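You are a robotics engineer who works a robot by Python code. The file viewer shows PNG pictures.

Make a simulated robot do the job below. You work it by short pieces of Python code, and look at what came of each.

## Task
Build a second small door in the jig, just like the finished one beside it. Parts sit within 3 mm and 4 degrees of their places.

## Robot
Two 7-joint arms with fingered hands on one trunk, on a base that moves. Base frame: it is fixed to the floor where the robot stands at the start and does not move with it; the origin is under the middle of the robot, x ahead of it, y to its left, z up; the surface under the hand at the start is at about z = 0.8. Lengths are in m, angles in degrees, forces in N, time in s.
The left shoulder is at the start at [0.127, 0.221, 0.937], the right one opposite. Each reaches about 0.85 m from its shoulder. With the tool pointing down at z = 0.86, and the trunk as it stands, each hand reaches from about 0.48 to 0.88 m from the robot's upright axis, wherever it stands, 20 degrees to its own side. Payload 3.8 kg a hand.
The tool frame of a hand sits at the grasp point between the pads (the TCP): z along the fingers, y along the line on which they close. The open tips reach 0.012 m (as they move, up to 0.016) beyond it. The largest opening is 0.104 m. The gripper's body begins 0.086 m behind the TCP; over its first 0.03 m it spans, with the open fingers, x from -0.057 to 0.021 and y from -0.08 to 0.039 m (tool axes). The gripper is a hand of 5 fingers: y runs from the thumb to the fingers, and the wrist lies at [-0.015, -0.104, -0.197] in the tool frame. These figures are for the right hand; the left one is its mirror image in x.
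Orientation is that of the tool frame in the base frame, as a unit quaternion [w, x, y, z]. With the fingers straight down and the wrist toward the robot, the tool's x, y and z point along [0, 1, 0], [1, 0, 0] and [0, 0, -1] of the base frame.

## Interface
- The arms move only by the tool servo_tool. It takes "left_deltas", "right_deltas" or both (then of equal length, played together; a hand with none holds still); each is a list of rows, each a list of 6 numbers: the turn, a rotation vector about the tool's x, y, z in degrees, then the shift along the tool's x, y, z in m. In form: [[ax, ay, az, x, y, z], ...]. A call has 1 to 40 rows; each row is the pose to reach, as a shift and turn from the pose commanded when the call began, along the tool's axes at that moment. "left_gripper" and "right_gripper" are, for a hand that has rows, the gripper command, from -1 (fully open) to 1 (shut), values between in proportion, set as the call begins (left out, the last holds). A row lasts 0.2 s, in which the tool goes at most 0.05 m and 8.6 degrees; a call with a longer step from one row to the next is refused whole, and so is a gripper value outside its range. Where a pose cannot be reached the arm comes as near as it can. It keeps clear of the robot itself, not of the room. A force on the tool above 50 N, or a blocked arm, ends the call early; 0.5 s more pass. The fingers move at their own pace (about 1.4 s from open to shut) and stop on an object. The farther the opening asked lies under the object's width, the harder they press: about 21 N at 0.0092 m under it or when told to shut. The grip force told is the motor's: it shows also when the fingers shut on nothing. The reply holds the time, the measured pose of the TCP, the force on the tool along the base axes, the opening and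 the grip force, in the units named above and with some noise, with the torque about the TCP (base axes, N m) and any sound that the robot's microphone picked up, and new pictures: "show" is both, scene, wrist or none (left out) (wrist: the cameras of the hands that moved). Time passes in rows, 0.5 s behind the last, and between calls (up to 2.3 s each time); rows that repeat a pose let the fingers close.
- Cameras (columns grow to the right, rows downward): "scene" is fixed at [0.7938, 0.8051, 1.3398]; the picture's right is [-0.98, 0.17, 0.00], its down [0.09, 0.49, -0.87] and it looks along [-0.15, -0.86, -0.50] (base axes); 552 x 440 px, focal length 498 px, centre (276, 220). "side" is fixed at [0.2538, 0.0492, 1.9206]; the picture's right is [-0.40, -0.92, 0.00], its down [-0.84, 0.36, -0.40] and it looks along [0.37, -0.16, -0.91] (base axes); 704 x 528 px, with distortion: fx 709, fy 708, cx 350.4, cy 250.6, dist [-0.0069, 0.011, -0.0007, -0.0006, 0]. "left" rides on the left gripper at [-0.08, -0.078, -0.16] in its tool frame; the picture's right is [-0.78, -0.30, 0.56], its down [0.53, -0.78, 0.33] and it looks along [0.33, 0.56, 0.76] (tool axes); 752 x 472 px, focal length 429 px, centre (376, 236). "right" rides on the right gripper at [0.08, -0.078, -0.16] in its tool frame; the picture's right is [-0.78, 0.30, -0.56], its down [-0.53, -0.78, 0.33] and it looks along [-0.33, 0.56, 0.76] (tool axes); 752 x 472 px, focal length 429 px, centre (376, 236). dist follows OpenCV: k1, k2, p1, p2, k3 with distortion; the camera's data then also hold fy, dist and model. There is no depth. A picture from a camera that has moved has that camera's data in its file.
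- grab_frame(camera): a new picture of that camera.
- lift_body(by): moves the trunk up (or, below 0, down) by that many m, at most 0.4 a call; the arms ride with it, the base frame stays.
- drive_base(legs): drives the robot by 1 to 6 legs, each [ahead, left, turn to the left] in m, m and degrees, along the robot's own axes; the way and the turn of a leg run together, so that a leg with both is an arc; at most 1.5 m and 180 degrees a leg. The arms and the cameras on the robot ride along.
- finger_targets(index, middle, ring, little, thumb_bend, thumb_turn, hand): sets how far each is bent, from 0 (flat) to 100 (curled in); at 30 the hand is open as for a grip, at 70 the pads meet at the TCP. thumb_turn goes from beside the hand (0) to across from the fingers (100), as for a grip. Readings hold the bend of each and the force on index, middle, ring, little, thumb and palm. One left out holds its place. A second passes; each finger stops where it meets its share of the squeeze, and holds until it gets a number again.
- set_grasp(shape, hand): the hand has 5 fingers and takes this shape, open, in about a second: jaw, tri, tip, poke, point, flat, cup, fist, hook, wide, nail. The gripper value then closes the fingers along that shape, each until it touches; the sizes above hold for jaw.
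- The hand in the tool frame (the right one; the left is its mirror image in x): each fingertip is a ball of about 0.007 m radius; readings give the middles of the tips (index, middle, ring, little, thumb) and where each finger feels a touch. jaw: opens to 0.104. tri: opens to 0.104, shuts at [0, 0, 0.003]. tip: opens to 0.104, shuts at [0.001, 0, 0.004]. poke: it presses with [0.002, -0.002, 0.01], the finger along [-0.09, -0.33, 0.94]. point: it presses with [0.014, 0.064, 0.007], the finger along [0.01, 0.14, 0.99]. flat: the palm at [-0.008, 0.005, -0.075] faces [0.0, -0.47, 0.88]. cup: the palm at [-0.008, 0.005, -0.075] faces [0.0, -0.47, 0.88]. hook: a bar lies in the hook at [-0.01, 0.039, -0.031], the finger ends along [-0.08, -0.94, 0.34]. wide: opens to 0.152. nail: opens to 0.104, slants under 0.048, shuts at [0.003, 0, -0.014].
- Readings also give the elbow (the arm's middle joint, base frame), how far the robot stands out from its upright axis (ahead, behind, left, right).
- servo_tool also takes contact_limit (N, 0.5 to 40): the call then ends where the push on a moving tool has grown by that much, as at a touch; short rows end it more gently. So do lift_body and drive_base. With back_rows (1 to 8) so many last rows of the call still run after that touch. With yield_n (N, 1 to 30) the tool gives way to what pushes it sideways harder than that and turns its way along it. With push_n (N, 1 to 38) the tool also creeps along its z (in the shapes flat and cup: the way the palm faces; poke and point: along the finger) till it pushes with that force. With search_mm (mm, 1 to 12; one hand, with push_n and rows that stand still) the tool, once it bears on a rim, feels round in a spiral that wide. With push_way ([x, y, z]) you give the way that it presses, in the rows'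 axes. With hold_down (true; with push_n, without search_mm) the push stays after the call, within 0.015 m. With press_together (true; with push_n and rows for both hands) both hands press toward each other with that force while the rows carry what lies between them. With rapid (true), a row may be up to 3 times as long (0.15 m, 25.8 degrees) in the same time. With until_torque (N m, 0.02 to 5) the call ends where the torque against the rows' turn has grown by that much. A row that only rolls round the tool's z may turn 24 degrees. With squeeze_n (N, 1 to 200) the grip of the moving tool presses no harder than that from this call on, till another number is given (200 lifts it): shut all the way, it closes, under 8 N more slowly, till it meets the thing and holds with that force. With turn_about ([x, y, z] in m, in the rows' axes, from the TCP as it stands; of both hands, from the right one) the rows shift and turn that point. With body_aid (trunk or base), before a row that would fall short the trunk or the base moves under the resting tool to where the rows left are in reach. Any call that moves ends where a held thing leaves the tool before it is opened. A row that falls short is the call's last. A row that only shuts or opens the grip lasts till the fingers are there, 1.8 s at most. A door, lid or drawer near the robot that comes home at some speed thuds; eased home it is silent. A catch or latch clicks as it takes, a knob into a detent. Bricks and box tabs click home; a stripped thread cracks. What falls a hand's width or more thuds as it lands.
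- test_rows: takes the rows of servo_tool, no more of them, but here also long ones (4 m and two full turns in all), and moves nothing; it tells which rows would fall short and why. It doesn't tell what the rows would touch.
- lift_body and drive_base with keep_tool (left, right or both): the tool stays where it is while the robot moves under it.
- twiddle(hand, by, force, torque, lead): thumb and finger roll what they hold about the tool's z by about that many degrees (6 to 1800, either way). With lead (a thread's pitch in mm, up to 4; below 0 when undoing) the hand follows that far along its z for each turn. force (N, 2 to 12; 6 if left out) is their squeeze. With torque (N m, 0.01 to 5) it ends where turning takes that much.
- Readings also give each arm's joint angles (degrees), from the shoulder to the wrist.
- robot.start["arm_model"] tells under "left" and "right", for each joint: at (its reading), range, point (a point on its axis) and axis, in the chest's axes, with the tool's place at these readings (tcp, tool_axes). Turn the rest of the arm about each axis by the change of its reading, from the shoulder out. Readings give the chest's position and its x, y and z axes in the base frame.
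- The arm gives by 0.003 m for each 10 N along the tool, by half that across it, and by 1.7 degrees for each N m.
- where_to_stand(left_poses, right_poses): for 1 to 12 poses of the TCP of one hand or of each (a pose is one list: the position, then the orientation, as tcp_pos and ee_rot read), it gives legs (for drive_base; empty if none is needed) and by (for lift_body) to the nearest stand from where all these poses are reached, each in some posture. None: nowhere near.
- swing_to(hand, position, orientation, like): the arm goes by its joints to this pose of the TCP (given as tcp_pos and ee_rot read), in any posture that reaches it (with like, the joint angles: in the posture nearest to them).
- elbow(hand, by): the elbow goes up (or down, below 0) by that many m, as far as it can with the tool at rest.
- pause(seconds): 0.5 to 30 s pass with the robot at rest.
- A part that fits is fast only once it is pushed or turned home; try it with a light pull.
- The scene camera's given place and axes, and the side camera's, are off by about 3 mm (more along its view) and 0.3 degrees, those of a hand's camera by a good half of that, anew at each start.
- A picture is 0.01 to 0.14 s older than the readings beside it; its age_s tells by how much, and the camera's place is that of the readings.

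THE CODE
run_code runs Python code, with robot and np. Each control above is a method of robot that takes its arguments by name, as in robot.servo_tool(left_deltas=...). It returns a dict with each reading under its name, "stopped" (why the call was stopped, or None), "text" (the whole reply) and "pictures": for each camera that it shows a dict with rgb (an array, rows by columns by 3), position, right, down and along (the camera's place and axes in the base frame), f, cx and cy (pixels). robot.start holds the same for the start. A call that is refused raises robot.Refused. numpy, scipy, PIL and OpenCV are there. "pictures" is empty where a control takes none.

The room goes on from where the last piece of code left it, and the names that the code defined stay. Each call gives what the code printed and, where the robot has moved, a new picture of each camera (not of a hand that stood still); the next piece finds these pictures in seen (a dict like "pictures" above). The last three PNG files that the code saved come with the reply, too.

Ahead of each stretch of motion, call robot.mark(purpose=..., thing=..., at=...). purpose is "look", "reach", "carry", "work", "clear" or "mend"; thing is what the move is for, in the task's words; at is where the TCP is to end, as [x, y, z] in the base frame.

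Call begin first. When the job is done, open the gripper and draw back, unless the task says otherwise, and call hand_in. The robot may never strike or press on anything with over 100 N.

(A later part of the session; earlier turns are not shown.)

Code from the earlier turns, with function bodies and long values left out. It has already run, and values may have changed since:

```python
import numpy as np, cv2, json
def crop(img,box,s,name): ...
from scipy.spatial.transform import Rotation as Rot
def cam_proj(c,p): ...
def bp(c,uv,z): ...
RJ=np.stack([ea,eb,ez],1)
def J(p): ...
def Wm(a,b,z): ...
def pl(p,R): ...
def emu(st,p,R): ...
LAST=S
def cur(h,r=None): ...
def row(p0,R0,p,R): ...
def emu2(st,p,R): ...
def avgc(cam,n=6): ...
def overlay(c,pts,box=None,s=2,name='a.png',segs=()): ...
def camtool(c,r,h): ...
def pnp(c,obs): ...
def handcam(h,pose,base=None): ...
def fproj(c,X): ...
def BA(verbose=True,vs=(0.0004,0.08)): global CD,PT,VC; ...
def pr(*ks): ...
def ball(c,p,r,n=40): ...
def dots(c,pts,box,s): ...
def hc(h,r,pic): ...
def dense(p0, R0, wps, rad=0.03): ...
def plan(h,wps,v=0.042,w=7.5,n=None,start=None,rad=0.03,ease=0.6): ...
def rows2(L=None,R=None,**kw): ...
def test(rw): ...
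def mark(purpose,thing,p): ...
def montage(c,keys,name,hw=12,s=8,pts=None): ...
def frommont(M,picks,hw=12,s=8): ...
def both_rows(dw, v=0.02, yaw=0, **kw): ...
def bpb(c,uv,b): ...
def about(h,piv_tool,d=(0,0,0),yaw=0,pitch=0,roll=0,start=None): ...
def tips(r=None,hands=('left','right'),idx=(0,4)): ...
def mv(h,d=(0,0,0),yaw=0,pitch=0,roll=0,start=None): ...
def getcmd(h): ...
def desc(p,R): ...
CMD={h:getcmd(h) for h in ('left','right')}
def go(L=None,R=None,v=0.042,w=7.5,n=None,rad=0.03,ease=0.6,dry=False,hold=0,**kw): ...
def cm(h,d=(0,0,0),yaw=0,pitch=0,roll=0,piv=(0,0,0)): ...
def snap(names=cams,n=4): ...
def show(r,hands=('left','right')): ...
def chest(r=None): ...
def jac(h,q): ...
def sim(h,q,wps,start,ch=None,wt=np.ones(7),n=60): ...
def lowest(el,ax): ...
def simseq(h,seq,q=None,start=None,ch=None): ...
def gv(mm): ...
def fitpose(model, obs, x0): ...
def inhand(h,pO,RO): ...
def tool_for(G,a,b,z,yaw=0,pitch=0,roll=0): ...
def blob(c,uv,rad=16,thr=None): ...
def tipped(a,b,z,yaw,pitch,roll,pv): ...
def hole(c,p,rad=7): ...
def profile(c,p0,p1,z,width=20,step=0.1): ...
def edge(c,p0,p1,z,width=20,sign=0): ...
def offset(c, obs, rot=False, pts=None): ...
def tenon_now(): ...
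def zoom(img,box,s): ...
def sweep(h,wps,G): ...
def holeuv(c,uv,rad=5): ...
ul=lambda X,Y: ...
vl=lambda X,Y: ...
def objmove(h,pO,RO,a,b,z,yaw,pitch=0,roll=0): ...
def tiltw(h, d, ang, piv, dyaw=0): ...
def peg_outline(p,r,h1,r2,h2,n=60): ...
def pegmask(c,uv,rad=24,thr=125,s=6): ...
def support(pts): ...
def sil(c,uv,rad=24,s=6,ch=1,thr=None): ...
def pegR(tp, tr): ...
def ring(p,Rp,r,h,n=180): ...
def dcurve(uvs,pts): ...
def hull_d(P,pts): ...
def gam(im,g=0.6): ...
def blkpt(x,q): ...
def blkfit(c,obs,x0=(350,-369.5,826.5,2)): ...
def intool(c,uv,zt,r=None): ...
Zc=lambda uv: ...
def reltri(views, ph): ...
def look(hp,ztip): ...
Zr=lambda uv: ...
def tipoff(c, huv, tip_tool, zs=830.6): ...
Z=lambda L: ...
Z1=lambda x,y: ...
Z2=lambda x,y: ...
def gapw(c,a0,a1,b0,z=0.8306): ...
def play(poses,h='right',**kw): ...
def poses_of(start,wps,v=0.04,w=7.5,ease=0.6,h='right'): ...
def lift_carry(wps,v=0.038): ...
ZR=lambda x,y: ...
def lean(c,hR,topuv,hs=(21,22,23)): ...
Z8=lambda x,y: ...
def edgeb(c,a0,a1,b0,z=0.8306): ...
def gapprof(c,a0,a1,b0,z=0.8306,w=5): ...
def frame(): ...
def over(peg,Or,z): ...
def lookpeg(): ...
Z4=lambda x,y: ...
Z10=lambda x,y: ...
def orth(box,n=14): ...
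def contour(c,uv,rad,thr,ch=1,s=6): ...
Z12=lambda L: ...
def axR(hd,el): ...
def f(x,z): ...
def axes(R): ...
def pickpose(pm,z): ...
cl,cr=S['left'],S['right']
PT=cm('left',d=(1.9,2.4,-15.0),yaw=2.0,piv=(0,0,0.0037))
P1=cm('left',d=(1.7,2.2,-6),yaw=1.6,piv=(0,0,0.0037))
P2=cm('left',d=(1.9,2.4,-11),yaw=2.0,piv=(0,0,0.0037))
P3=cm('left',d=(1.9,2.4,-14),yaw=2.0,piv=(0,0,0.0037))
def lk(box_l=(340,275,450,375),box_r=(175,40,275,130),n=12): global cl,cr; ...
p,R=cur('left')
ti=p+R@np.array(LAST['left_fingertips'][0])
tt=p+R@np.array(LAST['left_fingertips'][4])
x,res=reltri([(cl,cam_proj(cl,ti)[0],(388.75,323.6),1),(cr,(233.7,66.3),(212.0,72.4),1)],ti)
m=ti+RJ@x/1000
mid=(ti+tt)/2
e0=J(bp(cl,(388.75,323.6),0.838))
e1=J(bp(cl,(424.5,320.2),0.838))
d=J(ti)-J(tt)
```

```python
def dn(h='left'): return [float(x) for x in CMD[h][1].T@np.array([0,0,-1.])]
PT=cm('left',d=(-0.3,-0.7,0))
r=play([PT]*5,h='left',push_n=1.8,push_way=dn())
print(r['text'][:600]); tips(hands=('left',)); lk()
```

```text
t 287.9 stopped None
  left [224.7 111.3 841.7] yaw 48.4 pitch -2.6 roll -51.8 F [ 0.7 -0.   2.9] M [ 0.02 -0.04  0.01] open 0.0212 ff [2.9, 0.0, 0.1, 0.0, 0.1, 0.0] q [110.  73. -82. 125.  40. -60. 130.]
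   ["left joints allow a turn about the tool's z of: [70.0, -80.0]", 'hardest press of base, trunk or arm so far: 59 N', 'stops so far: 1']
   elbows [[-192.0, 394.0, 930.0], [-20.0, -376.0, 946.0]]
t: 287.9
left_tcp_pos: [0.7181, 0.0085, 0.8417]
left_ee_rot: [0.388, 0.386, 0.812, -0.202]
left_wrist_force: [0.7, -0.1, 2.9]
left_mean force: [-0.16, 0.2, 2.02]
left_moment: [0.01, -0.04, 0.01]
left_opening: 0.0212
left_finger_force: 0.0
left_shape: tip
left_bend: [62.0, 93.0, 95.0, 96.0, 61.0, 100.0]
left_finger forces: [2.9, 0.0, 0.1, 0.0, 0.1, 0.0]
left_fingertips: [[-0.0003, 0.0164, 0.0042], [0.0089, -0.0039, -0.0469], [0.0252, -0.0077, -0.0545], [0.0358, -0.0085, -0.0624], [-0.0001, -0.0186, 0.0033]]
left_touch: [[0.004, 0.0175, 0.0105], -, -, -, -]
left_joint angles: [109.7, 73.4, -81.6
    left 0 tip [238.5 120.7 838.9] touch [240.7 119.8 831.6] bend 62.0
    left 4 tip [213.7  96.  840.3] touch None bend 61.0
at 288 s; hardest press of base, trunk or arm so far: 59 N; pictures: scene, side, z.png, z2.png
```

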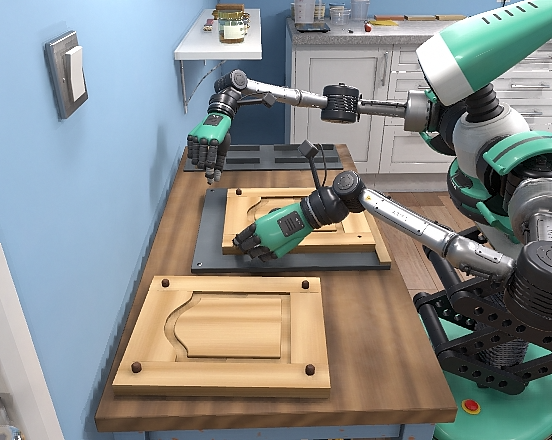

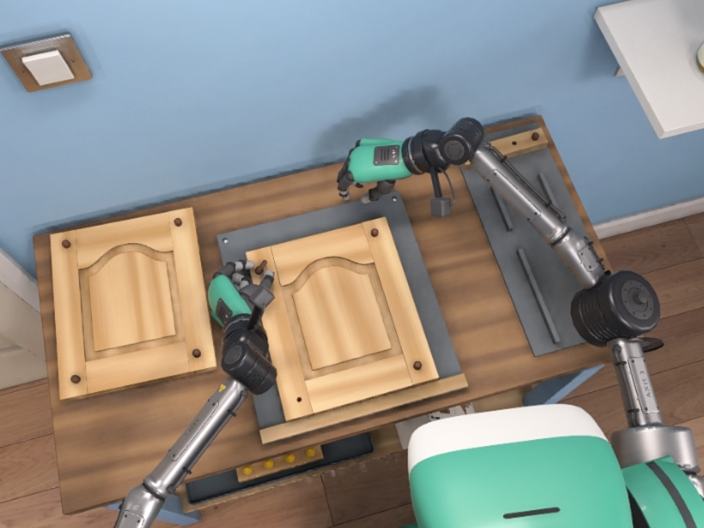

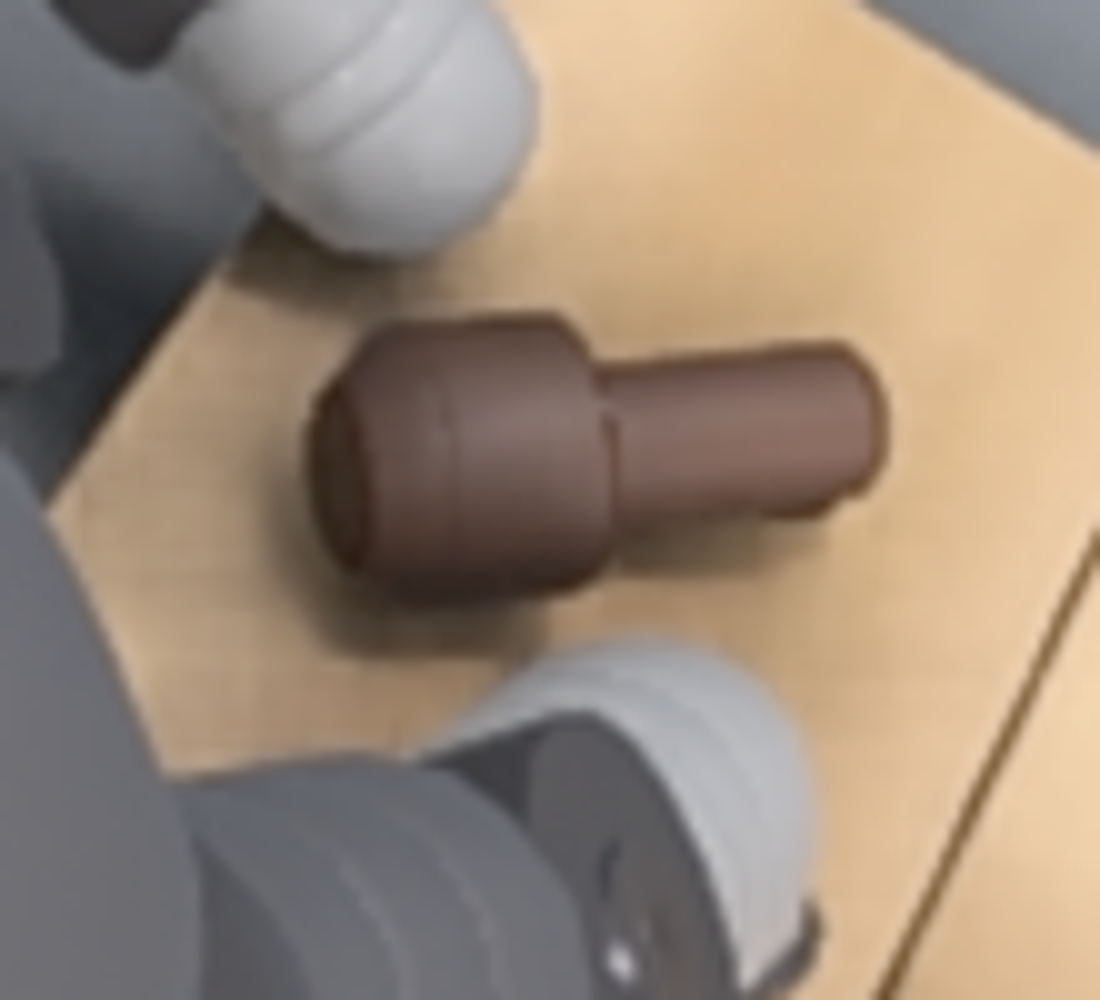

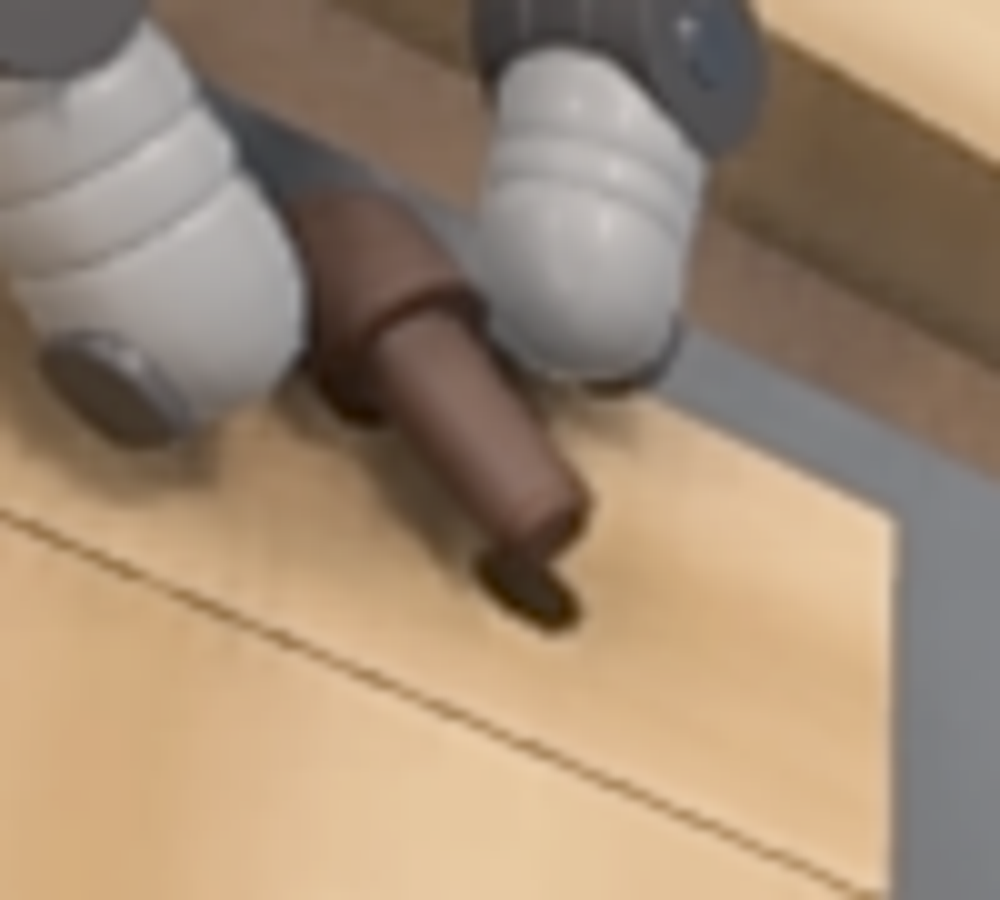

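```python
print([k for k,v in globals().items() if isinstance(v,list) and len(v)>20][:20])
p,R=cur('left'); ti=p+R@np.array(LAST['left_fingertips'][0]); tt=p+R@np.array(LAST['left_fingertips'][4])
uvm=(340+(378+555+420+592)/40,275+(322+312+608+585)/40)
x,res=reltri([(cl,cam_proj(cl,ti)[0],uvm,1),(cr,(232.7,68.3),(212.2,72.6),1)],ti)
m=ti+RJ@x/1000
print('mid wall',np.round(J(m)*1000,2),res,'tool',np.round(R.T@(m-p)*1000,2),'ball mid',np.round(J((ti+tt)/2)*1000,2))
print(desc(*CMD['left']),desc(p,R))
# upright orientation candidates
def upright(Rpick,u,yaw):
    # u: peg head->end in base frame at pick; returns tool orientation with the peg straight down and tool y heading 'yaw'
    ut=Rpick.T@u; y=np.array([0,1.,0]); y=y-ut*(y@ut); y/=np.linalg.norm(y)
    A=np.stack([y,ut,np.cross(y,ut)],1)
    Y=RJ@np.array([np.cos(np.radians(yaw)),np.sin(np.radians(yaw)),0]); D=np.array([0,0,-1.])
    return np.stack([Y,D,np.cross(Y,D)],1)@A.T
u0=RJ@np.array([np.cos(np.radians(-46)),np.sin(np.radians(-46)),0])
for yaw in (-60,-45,-30,-15,0):
    OU=upright(R,u0,yaw); PU=Wm(238.5,96.5,862)-OU@np.array([0,0,0.0037])
    print(yaw,desc(PU,OU))
    simseq('left',[('u',[(CMD['left'][0]+[0,0,0.015],CMD['left'][1],0.01),(PU+[0,0,0.008],OU,0.005),(PU,OU)])])
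```

```text
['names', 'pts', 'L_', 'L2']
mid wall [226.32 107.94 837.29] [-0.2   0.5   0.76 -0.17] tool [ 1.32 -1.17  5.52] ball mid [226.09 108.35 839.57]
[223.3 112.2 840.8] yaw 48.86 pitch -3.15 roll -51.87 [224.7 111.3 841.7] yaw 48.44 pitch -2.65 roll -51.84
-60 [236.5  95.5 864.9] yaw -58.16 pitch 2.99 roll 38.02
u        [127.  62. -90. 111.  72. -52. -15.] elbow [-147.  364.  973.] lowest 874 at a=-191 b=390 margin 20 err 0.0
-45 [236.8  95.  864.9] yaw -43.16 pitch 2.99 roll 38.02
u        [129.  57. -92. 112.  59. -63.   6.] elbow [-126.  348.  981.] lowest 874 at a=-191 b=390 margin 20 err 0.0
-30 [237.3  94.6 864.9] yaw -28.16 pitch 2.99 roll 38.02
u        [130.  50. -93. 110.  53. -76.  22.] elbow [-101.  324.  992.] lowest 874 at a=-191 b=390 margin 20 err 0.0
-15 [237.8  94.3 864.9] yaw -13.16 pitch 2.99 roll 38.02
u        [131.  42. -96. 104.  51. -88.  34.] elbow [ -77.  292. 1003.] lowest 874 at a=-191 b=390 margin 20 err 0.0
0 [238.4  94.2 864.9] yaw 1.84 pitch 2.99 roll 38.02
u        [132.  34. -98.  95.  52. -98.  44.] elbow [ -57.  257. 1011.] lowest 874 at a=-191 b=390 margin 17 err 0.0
at 288 s; hardest press of base, trunk or arm so far: 59 N; pictures: none, as the robot has not moved
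```

```python
p0,R0=CMD['left']; piv=p0+R0@np.array(LAST['left_fingertips'][0])
def rot_about(pose,axis,deg,piv,d=(0,0,0)):
    Q=Rot.from_rotvec(np.array(axis)/np.linalg.norm(axis)*np.radians(deg)).as_matrix(); return piv+Q@(pose[0]-piv)+RJ@np.array(d)/1000,Q@pose[1]
Pp=rot_about(CMD['left'],u0,1.8,piv,d=(0,0,0.2))
print('thumb dz',((Pp[0]+Pp[1]@np.array(LAST['left_fingertips'][4]))-(p0+R0@np.array(LAST['left_fingertips'][4])))[2]*1000)
assert ((Pp[0]+Pp[1]@np.array(LAST['left_fingertips'][4]))-(p0+R0@np.array(LAST['left_fingertips'][4])))[2]<0
r=play([Pp]*6,h='left',push_n=1.5,push_way=dn(),left_gripper=gv(10.5),squeeze_n=1.3)
print(r['text'][:500]); tips(hands=('left',)); lk()
```

```text
thumb dz -0.8992383646972968
t 289.2 stopped None
  left [224.4 111.1 841.2] yaw 46.4 pitch -0.2 roll -51.9 F [-0.3  0.2  0.7] M [-0.02 -0.    0.  ] open 0.0159 ff [0.1, 0.1, 0.1, 0.0, 1.0, 0.0] q [109.  74. -82. 125.  38. -60. 131.]
   ["left joints allow a turn about the tool's z of: [60.0, -80.0]", 'hardest press of base, trunk or arm so far: 59 N', 'stops so far: 1']
   elbows [[-192.0, 394.0, 930.0], [-20.0, -376.0, 946.0]]
t: 289.2
left_tcp_pos: [0.7178, 0.0083, 0.8412]
left_ee_rot: [0.393, 0.392, 0.809, -0.192]
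left_wrist_force: [-0.3, 0.2, 0.7]
left_mean force: [-0.1, 0.06, 1.29]
left_moment: [-0.02, 0.0, 0.0]
left_opening: 0.0159
left_finger_force: 0.9
left_shape: tip
left_bend: [66.0, 94.0, 97.0, 98.0, 65.0, 100.0]
left_finger forces: [0.1, 0.1, 0.1, 0.0, 1.0, 0.0]
left_fingertips: [[-0.0013, 0.0129, 0.0031], [0.0088, -0.0019, -0.0485], [0.0244, -0.0068, -0.0584], [0.0372, -0.0078, -0.0635], [-0.0008, -0.0146,
    left 0 tip [235.7 118.1 840.3] touch None bend 66.0
    left 4 tip [216.3  98.6 840.1] touch [218.5  96.6 831.4] bend 65.0
at 289 s; hardest press of base, trunk or arm so far: 59 N; pictures: scene, left, side, z.png, z2.png
```

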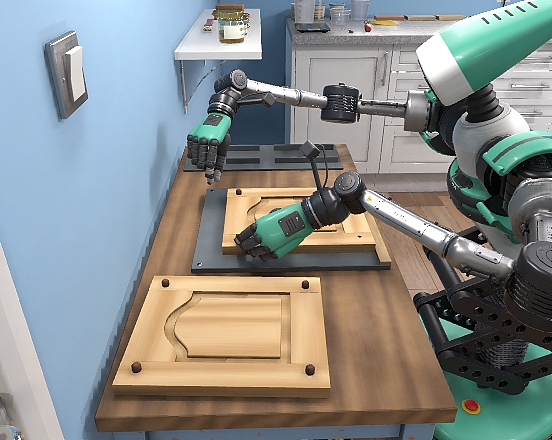

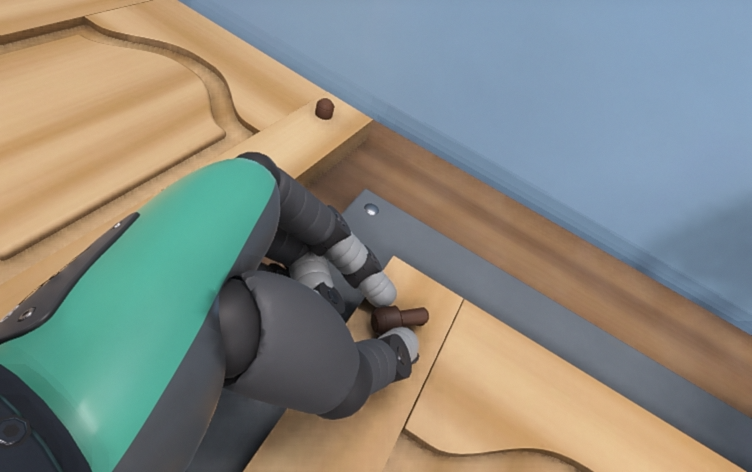

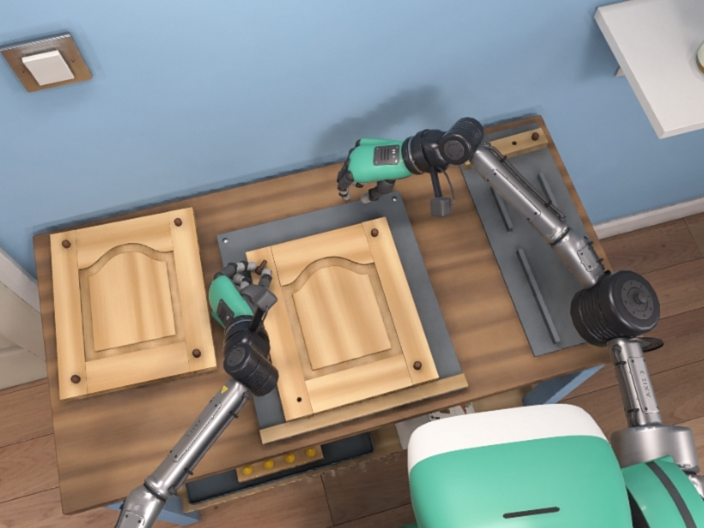

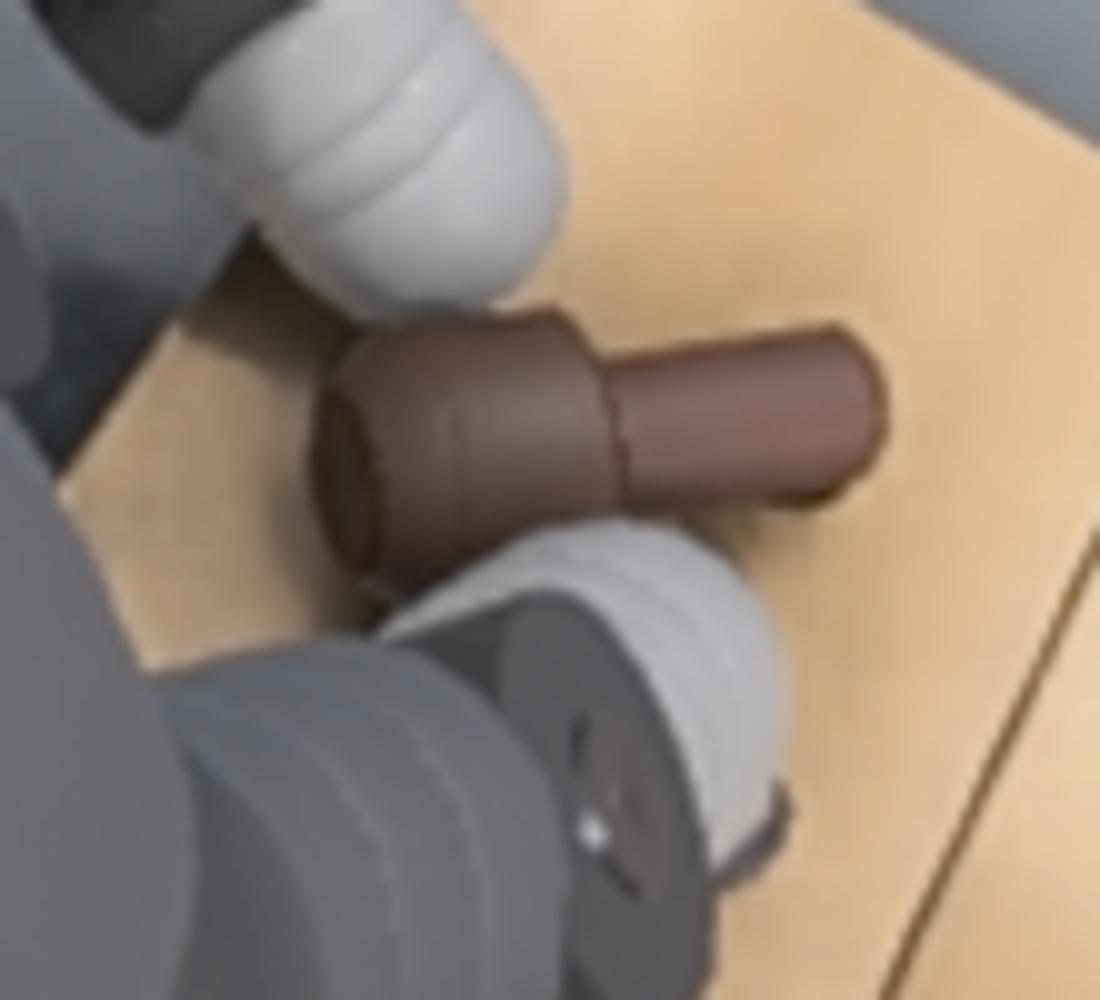

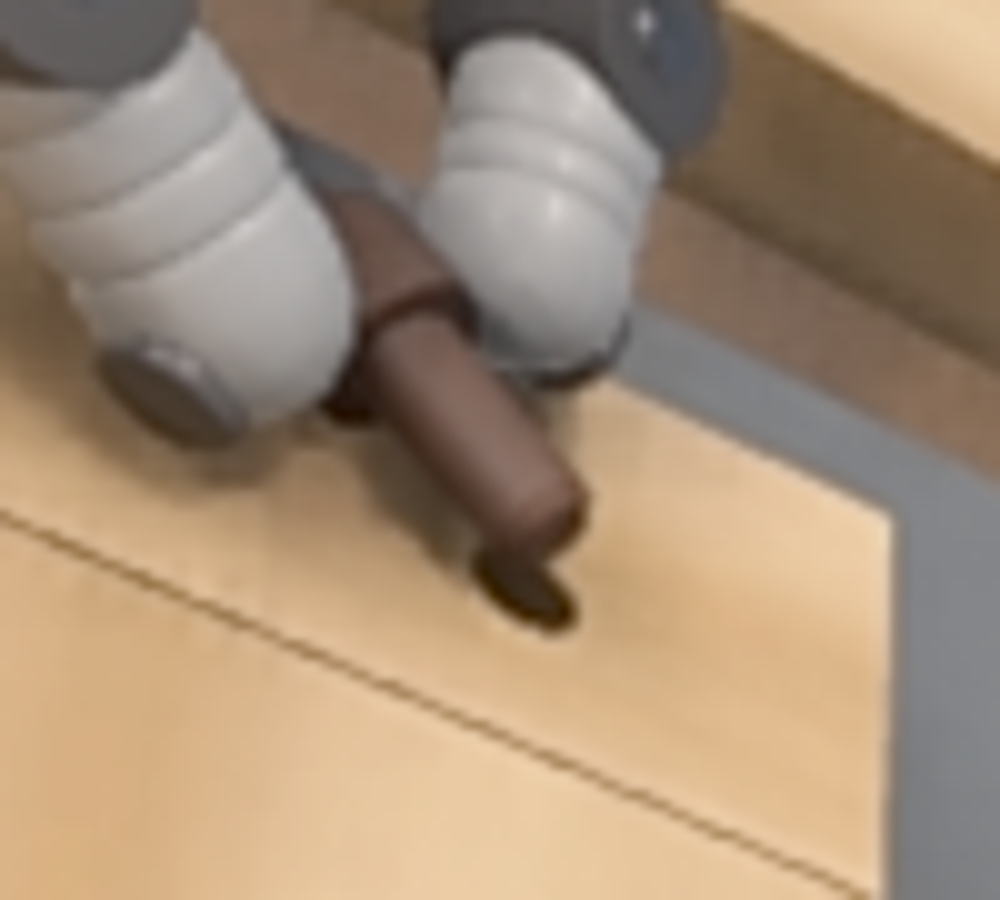

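```python
r=robot.grab_frame(camera='left'); print(r['text'][:900])
```

```text
taken
at 289 s; hardest press of base, trunk or arm so far: 59 N; pictures: none, as the robot has not moved
```

```python
p0,R0=CMD['left']; piv=p0+R0@np.array(LAST['left_fingertips'][4])
Pp=rot_about(CMD['left'],u0,-1.8,piv,d=(0,0,0))
r=play([Pp]*4,h='left',push_n=2.0,push_way=dn(),left_gripper=gv(8),squeeze_n=1.5)
print(r['text'][:700]); tips(hands=('left',)); lk()
```

```text
t 290.2 stopped None
  left [223.8 112.1 841.4] yaw 48.4 pitch -2.6 roll -51.8 F [-0.7 -0.2  1.5] M [ 0.02 -0.04  0.03] open 0.0158 ff [1.0, 0.0, 0.1, 0.0, 1.1, 0.0] q [109.  74. -82. 125.  40. -60. 130.]
   ["left joints allow a turn about the tool's z of: [70.0, -80.0]", 'hardest press of base, trunk or arm so far: 59 N', 'stops so far: 1']
   elbows [[-192.0, 394.0, 930.0], [-20.0, -376.0, 946.0]]
t: 290.2
left_tcp_pos: [0.7174, 0.0094, 0.8414]
left_ee_rot: [0.388, 0.386, 0.812, -0.202]
left_wrist_force: [-0.7, -0.1, 1.5]
left_mean force: [-0.15, -0.17, 1.54]
left_moment: [0.01, -0.04, 0.03]
left_opening: 0.0158
left_finger_force: 1.5
left_shape: tip
left_bend: [66.0, 94.0, 97.0, 98.0, 65.0, 100.0]
left_finger forces: [1.0, 0.0, 0.1, 0.0, 1.1, 0.0]
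left_fingertips: [[-0.0013, 0.0129, 0.0031], [0.009, -0.0032, -0.0506], [0.0244, -0.0068, -0.0584], [0.0372, -0.0078, -0.0635], [-0.0008, -0.0146, 0.0029]]
left_touch: [[0.0039, 0.0114, 0.0096], -, -, -, [0.0039, -0.0136, 0.0101]]
left_joint angles: [109.4, 73.5, -81.5, 124.7, 40.1, -59.5, 130.1]
left_elbow: [0.3452, 0.3466, 0.9305]
right_t
    left 0 tip [235.1 119.2 840.1] touch [235.3 116.6 832.1] bend 66.0
    left 4 tip [215.8  99.6 840.7] touch [218.3  98.3 832.5] bend 65.0
at 290 s; hardest press of base, trunk or arm so far: 59 N; pictures: scene, side, z.png, z2.png
```

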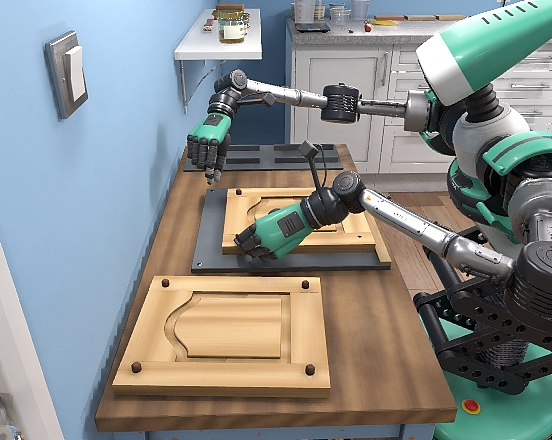

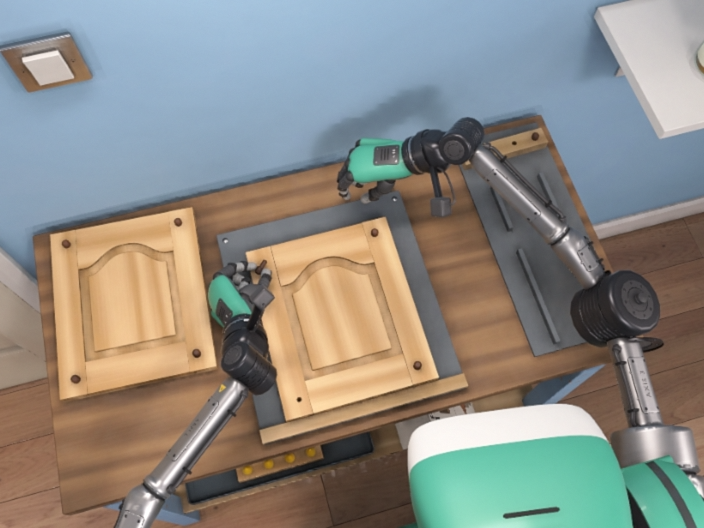

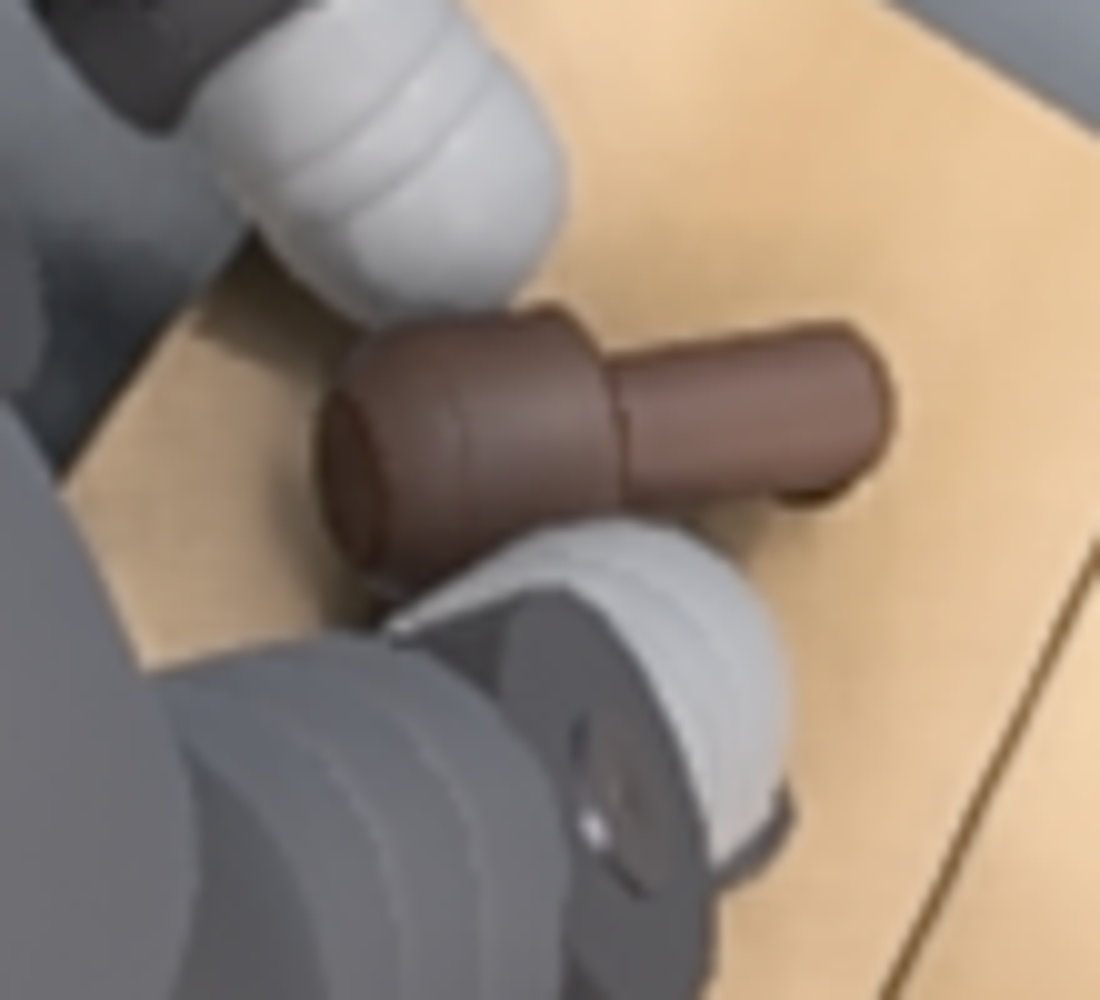

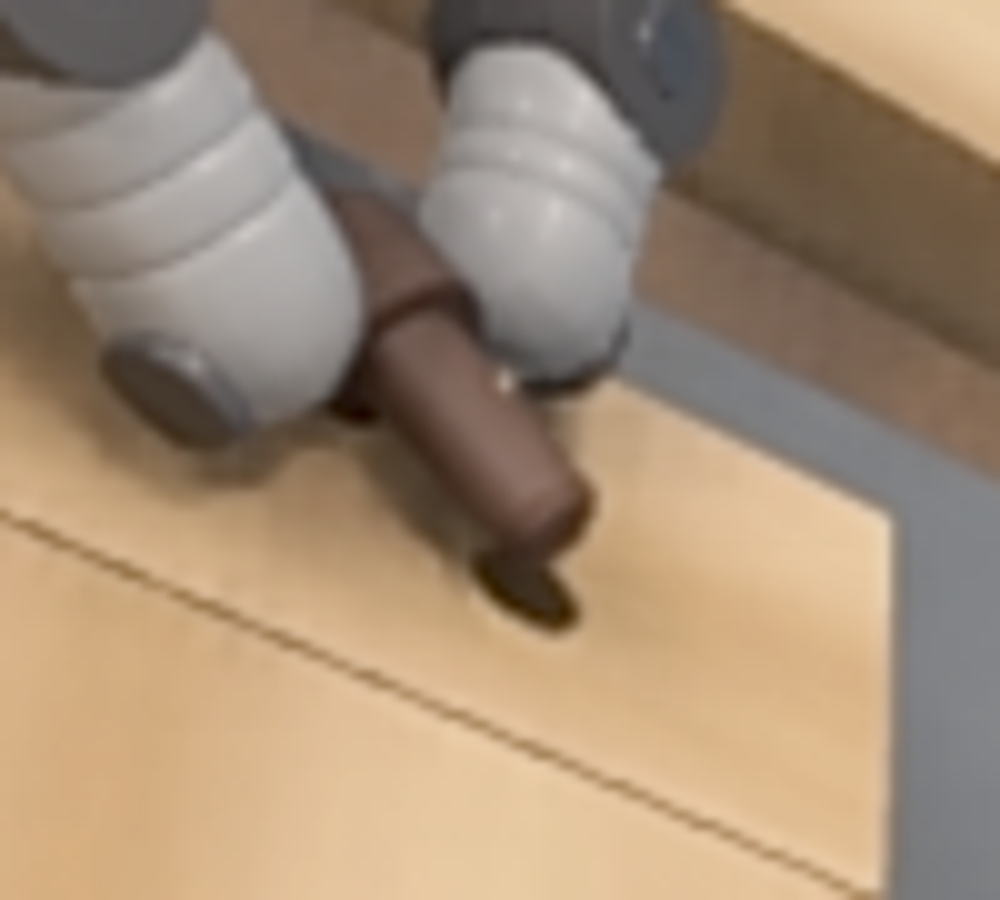

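```python
r=play([CMD['left']]*4,h='left',push_n=1.0,push_way=dn(),left_gripper=gv(6),squeeze_n=3.0)
print(r['text'][:700]); tips(hands=('left',)); lk()
```

```text
t 291.3 stopped None
  left [224.7 112.5 842.5] yaw 48.4 pitch -2.6 roll -51.8 F [ 0.4 -0.5  0.8] M [-0.02  0.01 -0.03] open 0.0127 ff [1.8, 0.1, 0.1, 0.0, 1.6, 0.1] q [110.  74. -81. 125.  40. -60. 130.]
   ["left joints allow a turn about the tool's z of: [70.0, -80.0]", 'hardest press of base, trunk or arm so far: 59 N', 'stops so far: 1']
   elbows [[-192.0, 394.0, 930.0], [-20.0, -376.0, 946.0]]
t: 291.3
left_tcp_pos: [0.7183, 0.0097, 0.8425]
left_ee_rot: [0.388, 0.386, 0.812, -0.202]
left_wrist_force: [0.3, -0.5, 0.8]
left_mean force: [-0.03, 0.19, 1.93]
left_moment: [-0.02, 0.01, -0.03]
left_opening: 0.0127
left_finger_force: 3.5
left_shape: tip
left_bend: [66.0, 97.0, 99.0, 99.0, 65.0, 100.0]
left_finger forces: [1.8, 0.1, 0.1, 0.0, 1.6, 0.1]
left_fingertips: [[-0.0014, 0.0118, 0.0034], [0.0092, -0.0034, -0.0533], [0.0253, -0.006, -0.0609], [0.0366, -0.0072, -0.0665], [-0.0008, -0.0132, 0.002]]
left_touch: [[0.0013, 0.007, 0.0063], -, -, -, [0.0005, -0.0071, 0.0041]]
left_joint angles: [109.5, 73.5, -81.4, 124.7, 40.3, -59.6, 130.0]
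left_elbow: [0.3452, 0.3466, 0.9305]
right_tcp_
    left 0 tip [235.4 118.6 841.2] touch [232.4 114.6 837.4] bend 66.0
    left 4 tip [217.1 101.5 842.3] touch [221.8 105.3 839.8] bend 65.0
at 291 s; hardest press of base, trunk or arm so far: 59 N; pictures: scene, left, side, z.png, z2.png
```

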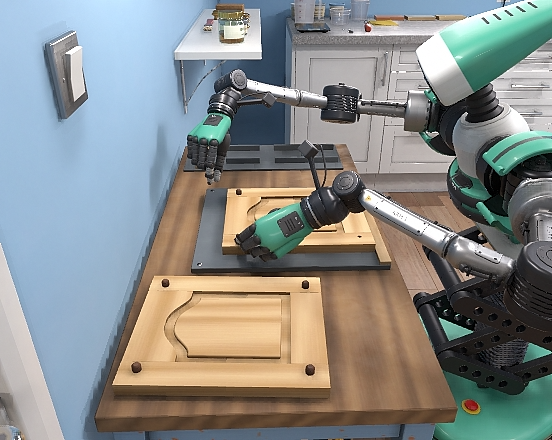

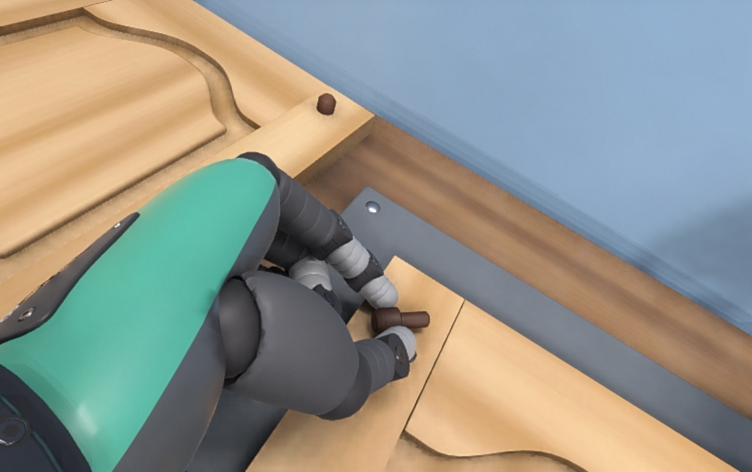

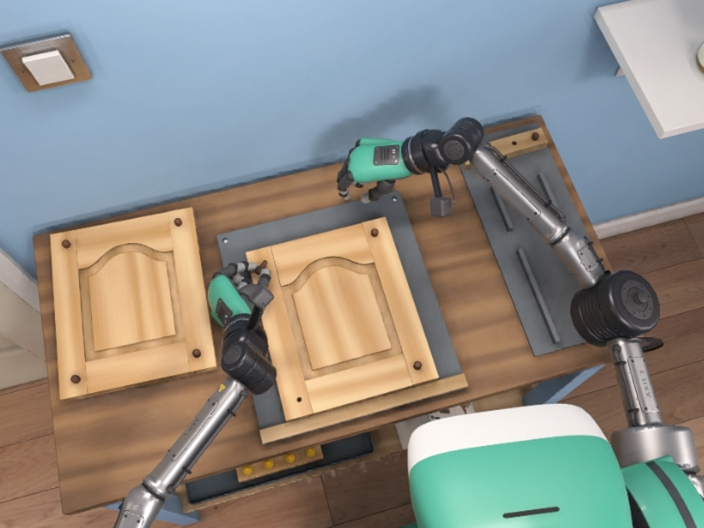

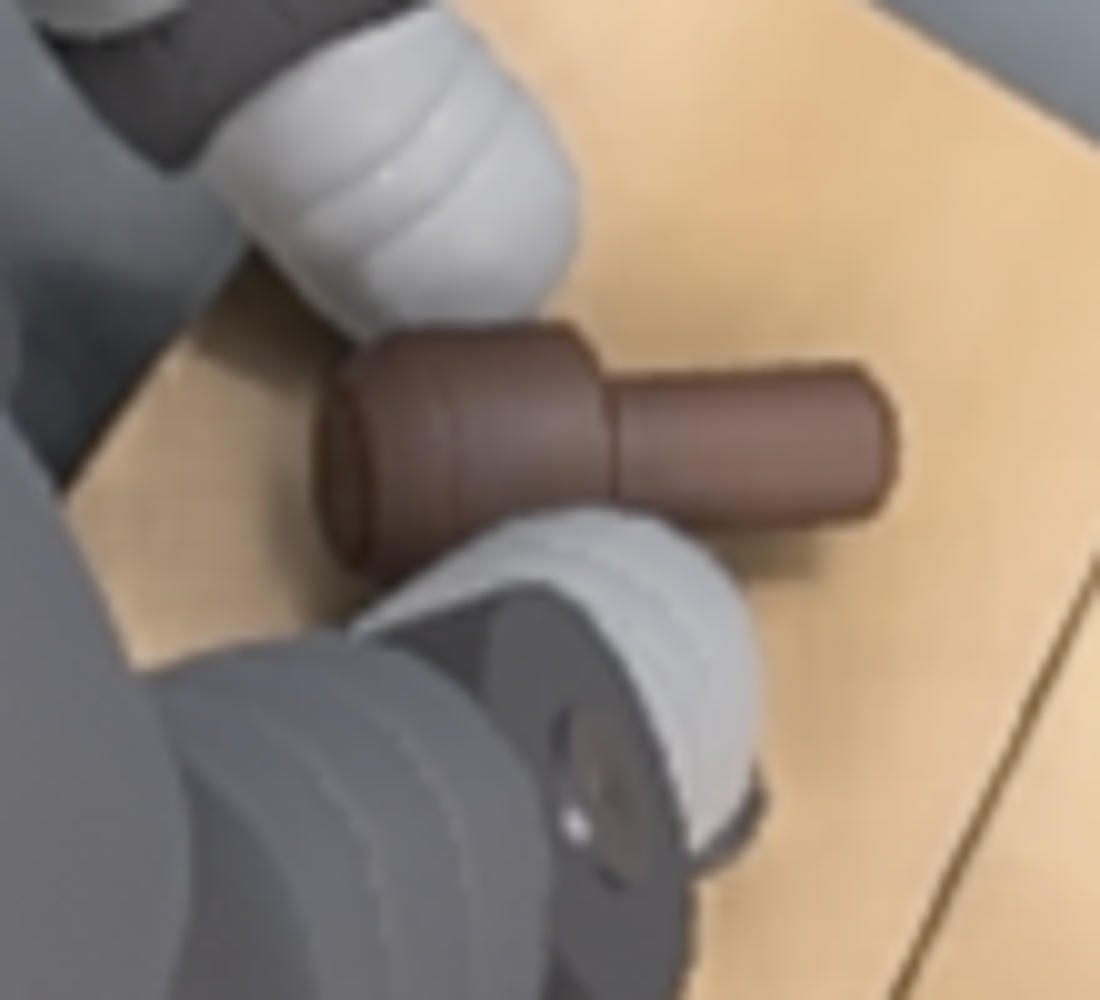

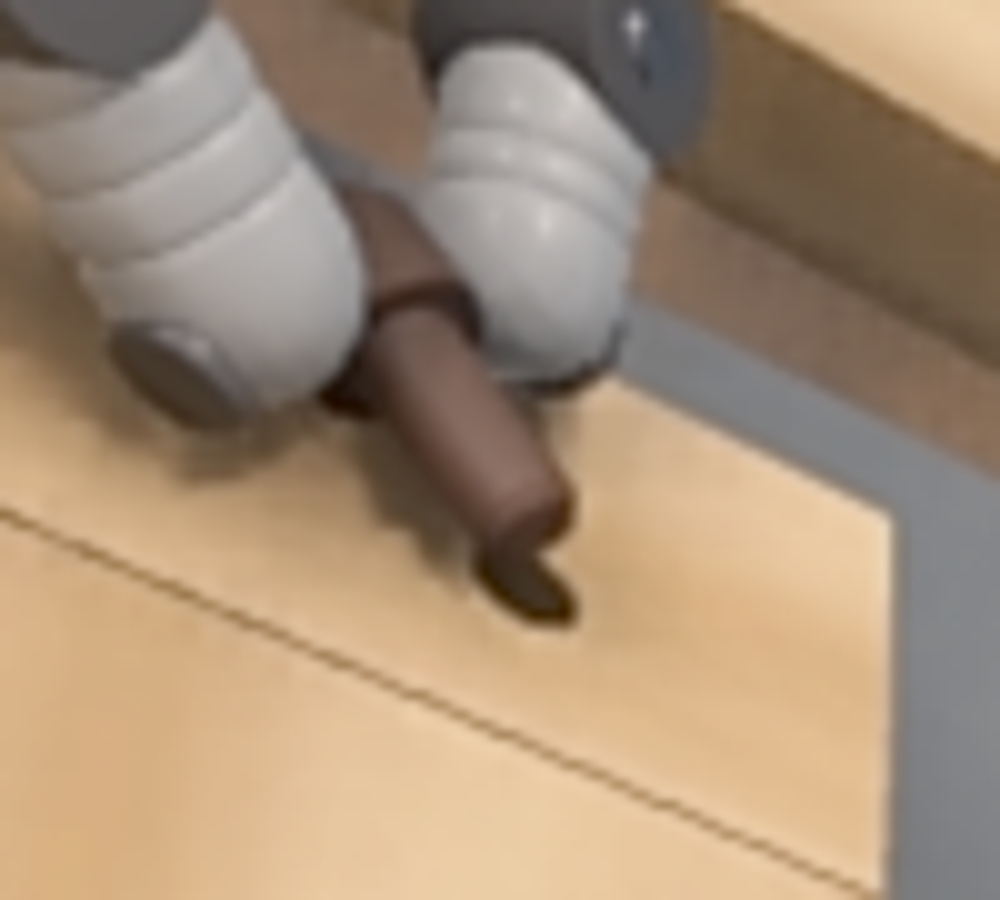

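```python
r=play([CMD['left']]*5,h='left',push_n=4.5,push_way=dn(),squeeze_n=1.8)
print(r['text'][:700]); tips(hands=('left',)); lk()
```

```text
t 292.5 stopped None
  left [224.7 112.4 842.1] yaw 48.2 pitch -2.4 roll -52.1 F [0.8 1.5 4. ] M [ 0.03 -0.04  0.02] open 0.0101 ff [4.4, 0.0, 0.0, 0.0, 2.6, 0.0] q [109.  74. -81. 125.  40. -59. 130.]
   ["left joints allow a turn about the tool's z of: [60.0, -80.0]", 'hardest press of base, trunk or arm so far: 59 N', 'stops so far: 1']
   elbows [[-192.0, 388.0, 931.0], [-20.0, -376.0, 946.0]]
t: 292.5
left_tcp_pos: [0.7183, 0.0096, 0.8421]
left_ee_rot: [0.39, 0.387, 0.811, -0.202]
left_wrist_force: [1.0, 1.4, 4.0]
left_mean force: [-0.4, 0.43, 4.05]
left_moment: [0.02, -0.04, 0.02]
left_opening: 0.0101
left_finger_force: 2.4
left_shape: tip
left_bend: [66.0, 96.0, 98.0, 99.0, 66.0, 100.0]
left_finger forces: [4.4, 0.0, 0.0, 0.0, 2.6, 0.0]
left_fingertips: [[-0.0014, 0.0118, 0.0034], [0.0084, -0.0048, -0.0527], [0.0253, -0.0066, -0.0583], [0.0372, -0.0067, -0.0651], [-0.0012, -0.013, 0.0035]]
left_touch: [[0.0032, 0.0095, 0.0087], -, -, -, [0.0018, -0.0088, 0.0056]]
left_joint angles: [109.2, 73.5, -81.4, 124.7, 39.7, -59.4, 130.3]
left_elbow: [0.3438, 0.3409, 0.931]
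right_tcp_pos
    left 0 tip [235.4 118.5 840.8] touch [234.7 115.8 834. ] bend 66.0
    left 4 tip [218.2 100.6 841.2] touch [220.9 103.7 837.5] bend 66.0
at 293 s; hardest press of base, trunk or arm so far: 59 N; pictures: scene, side, z.png, z2.png
```

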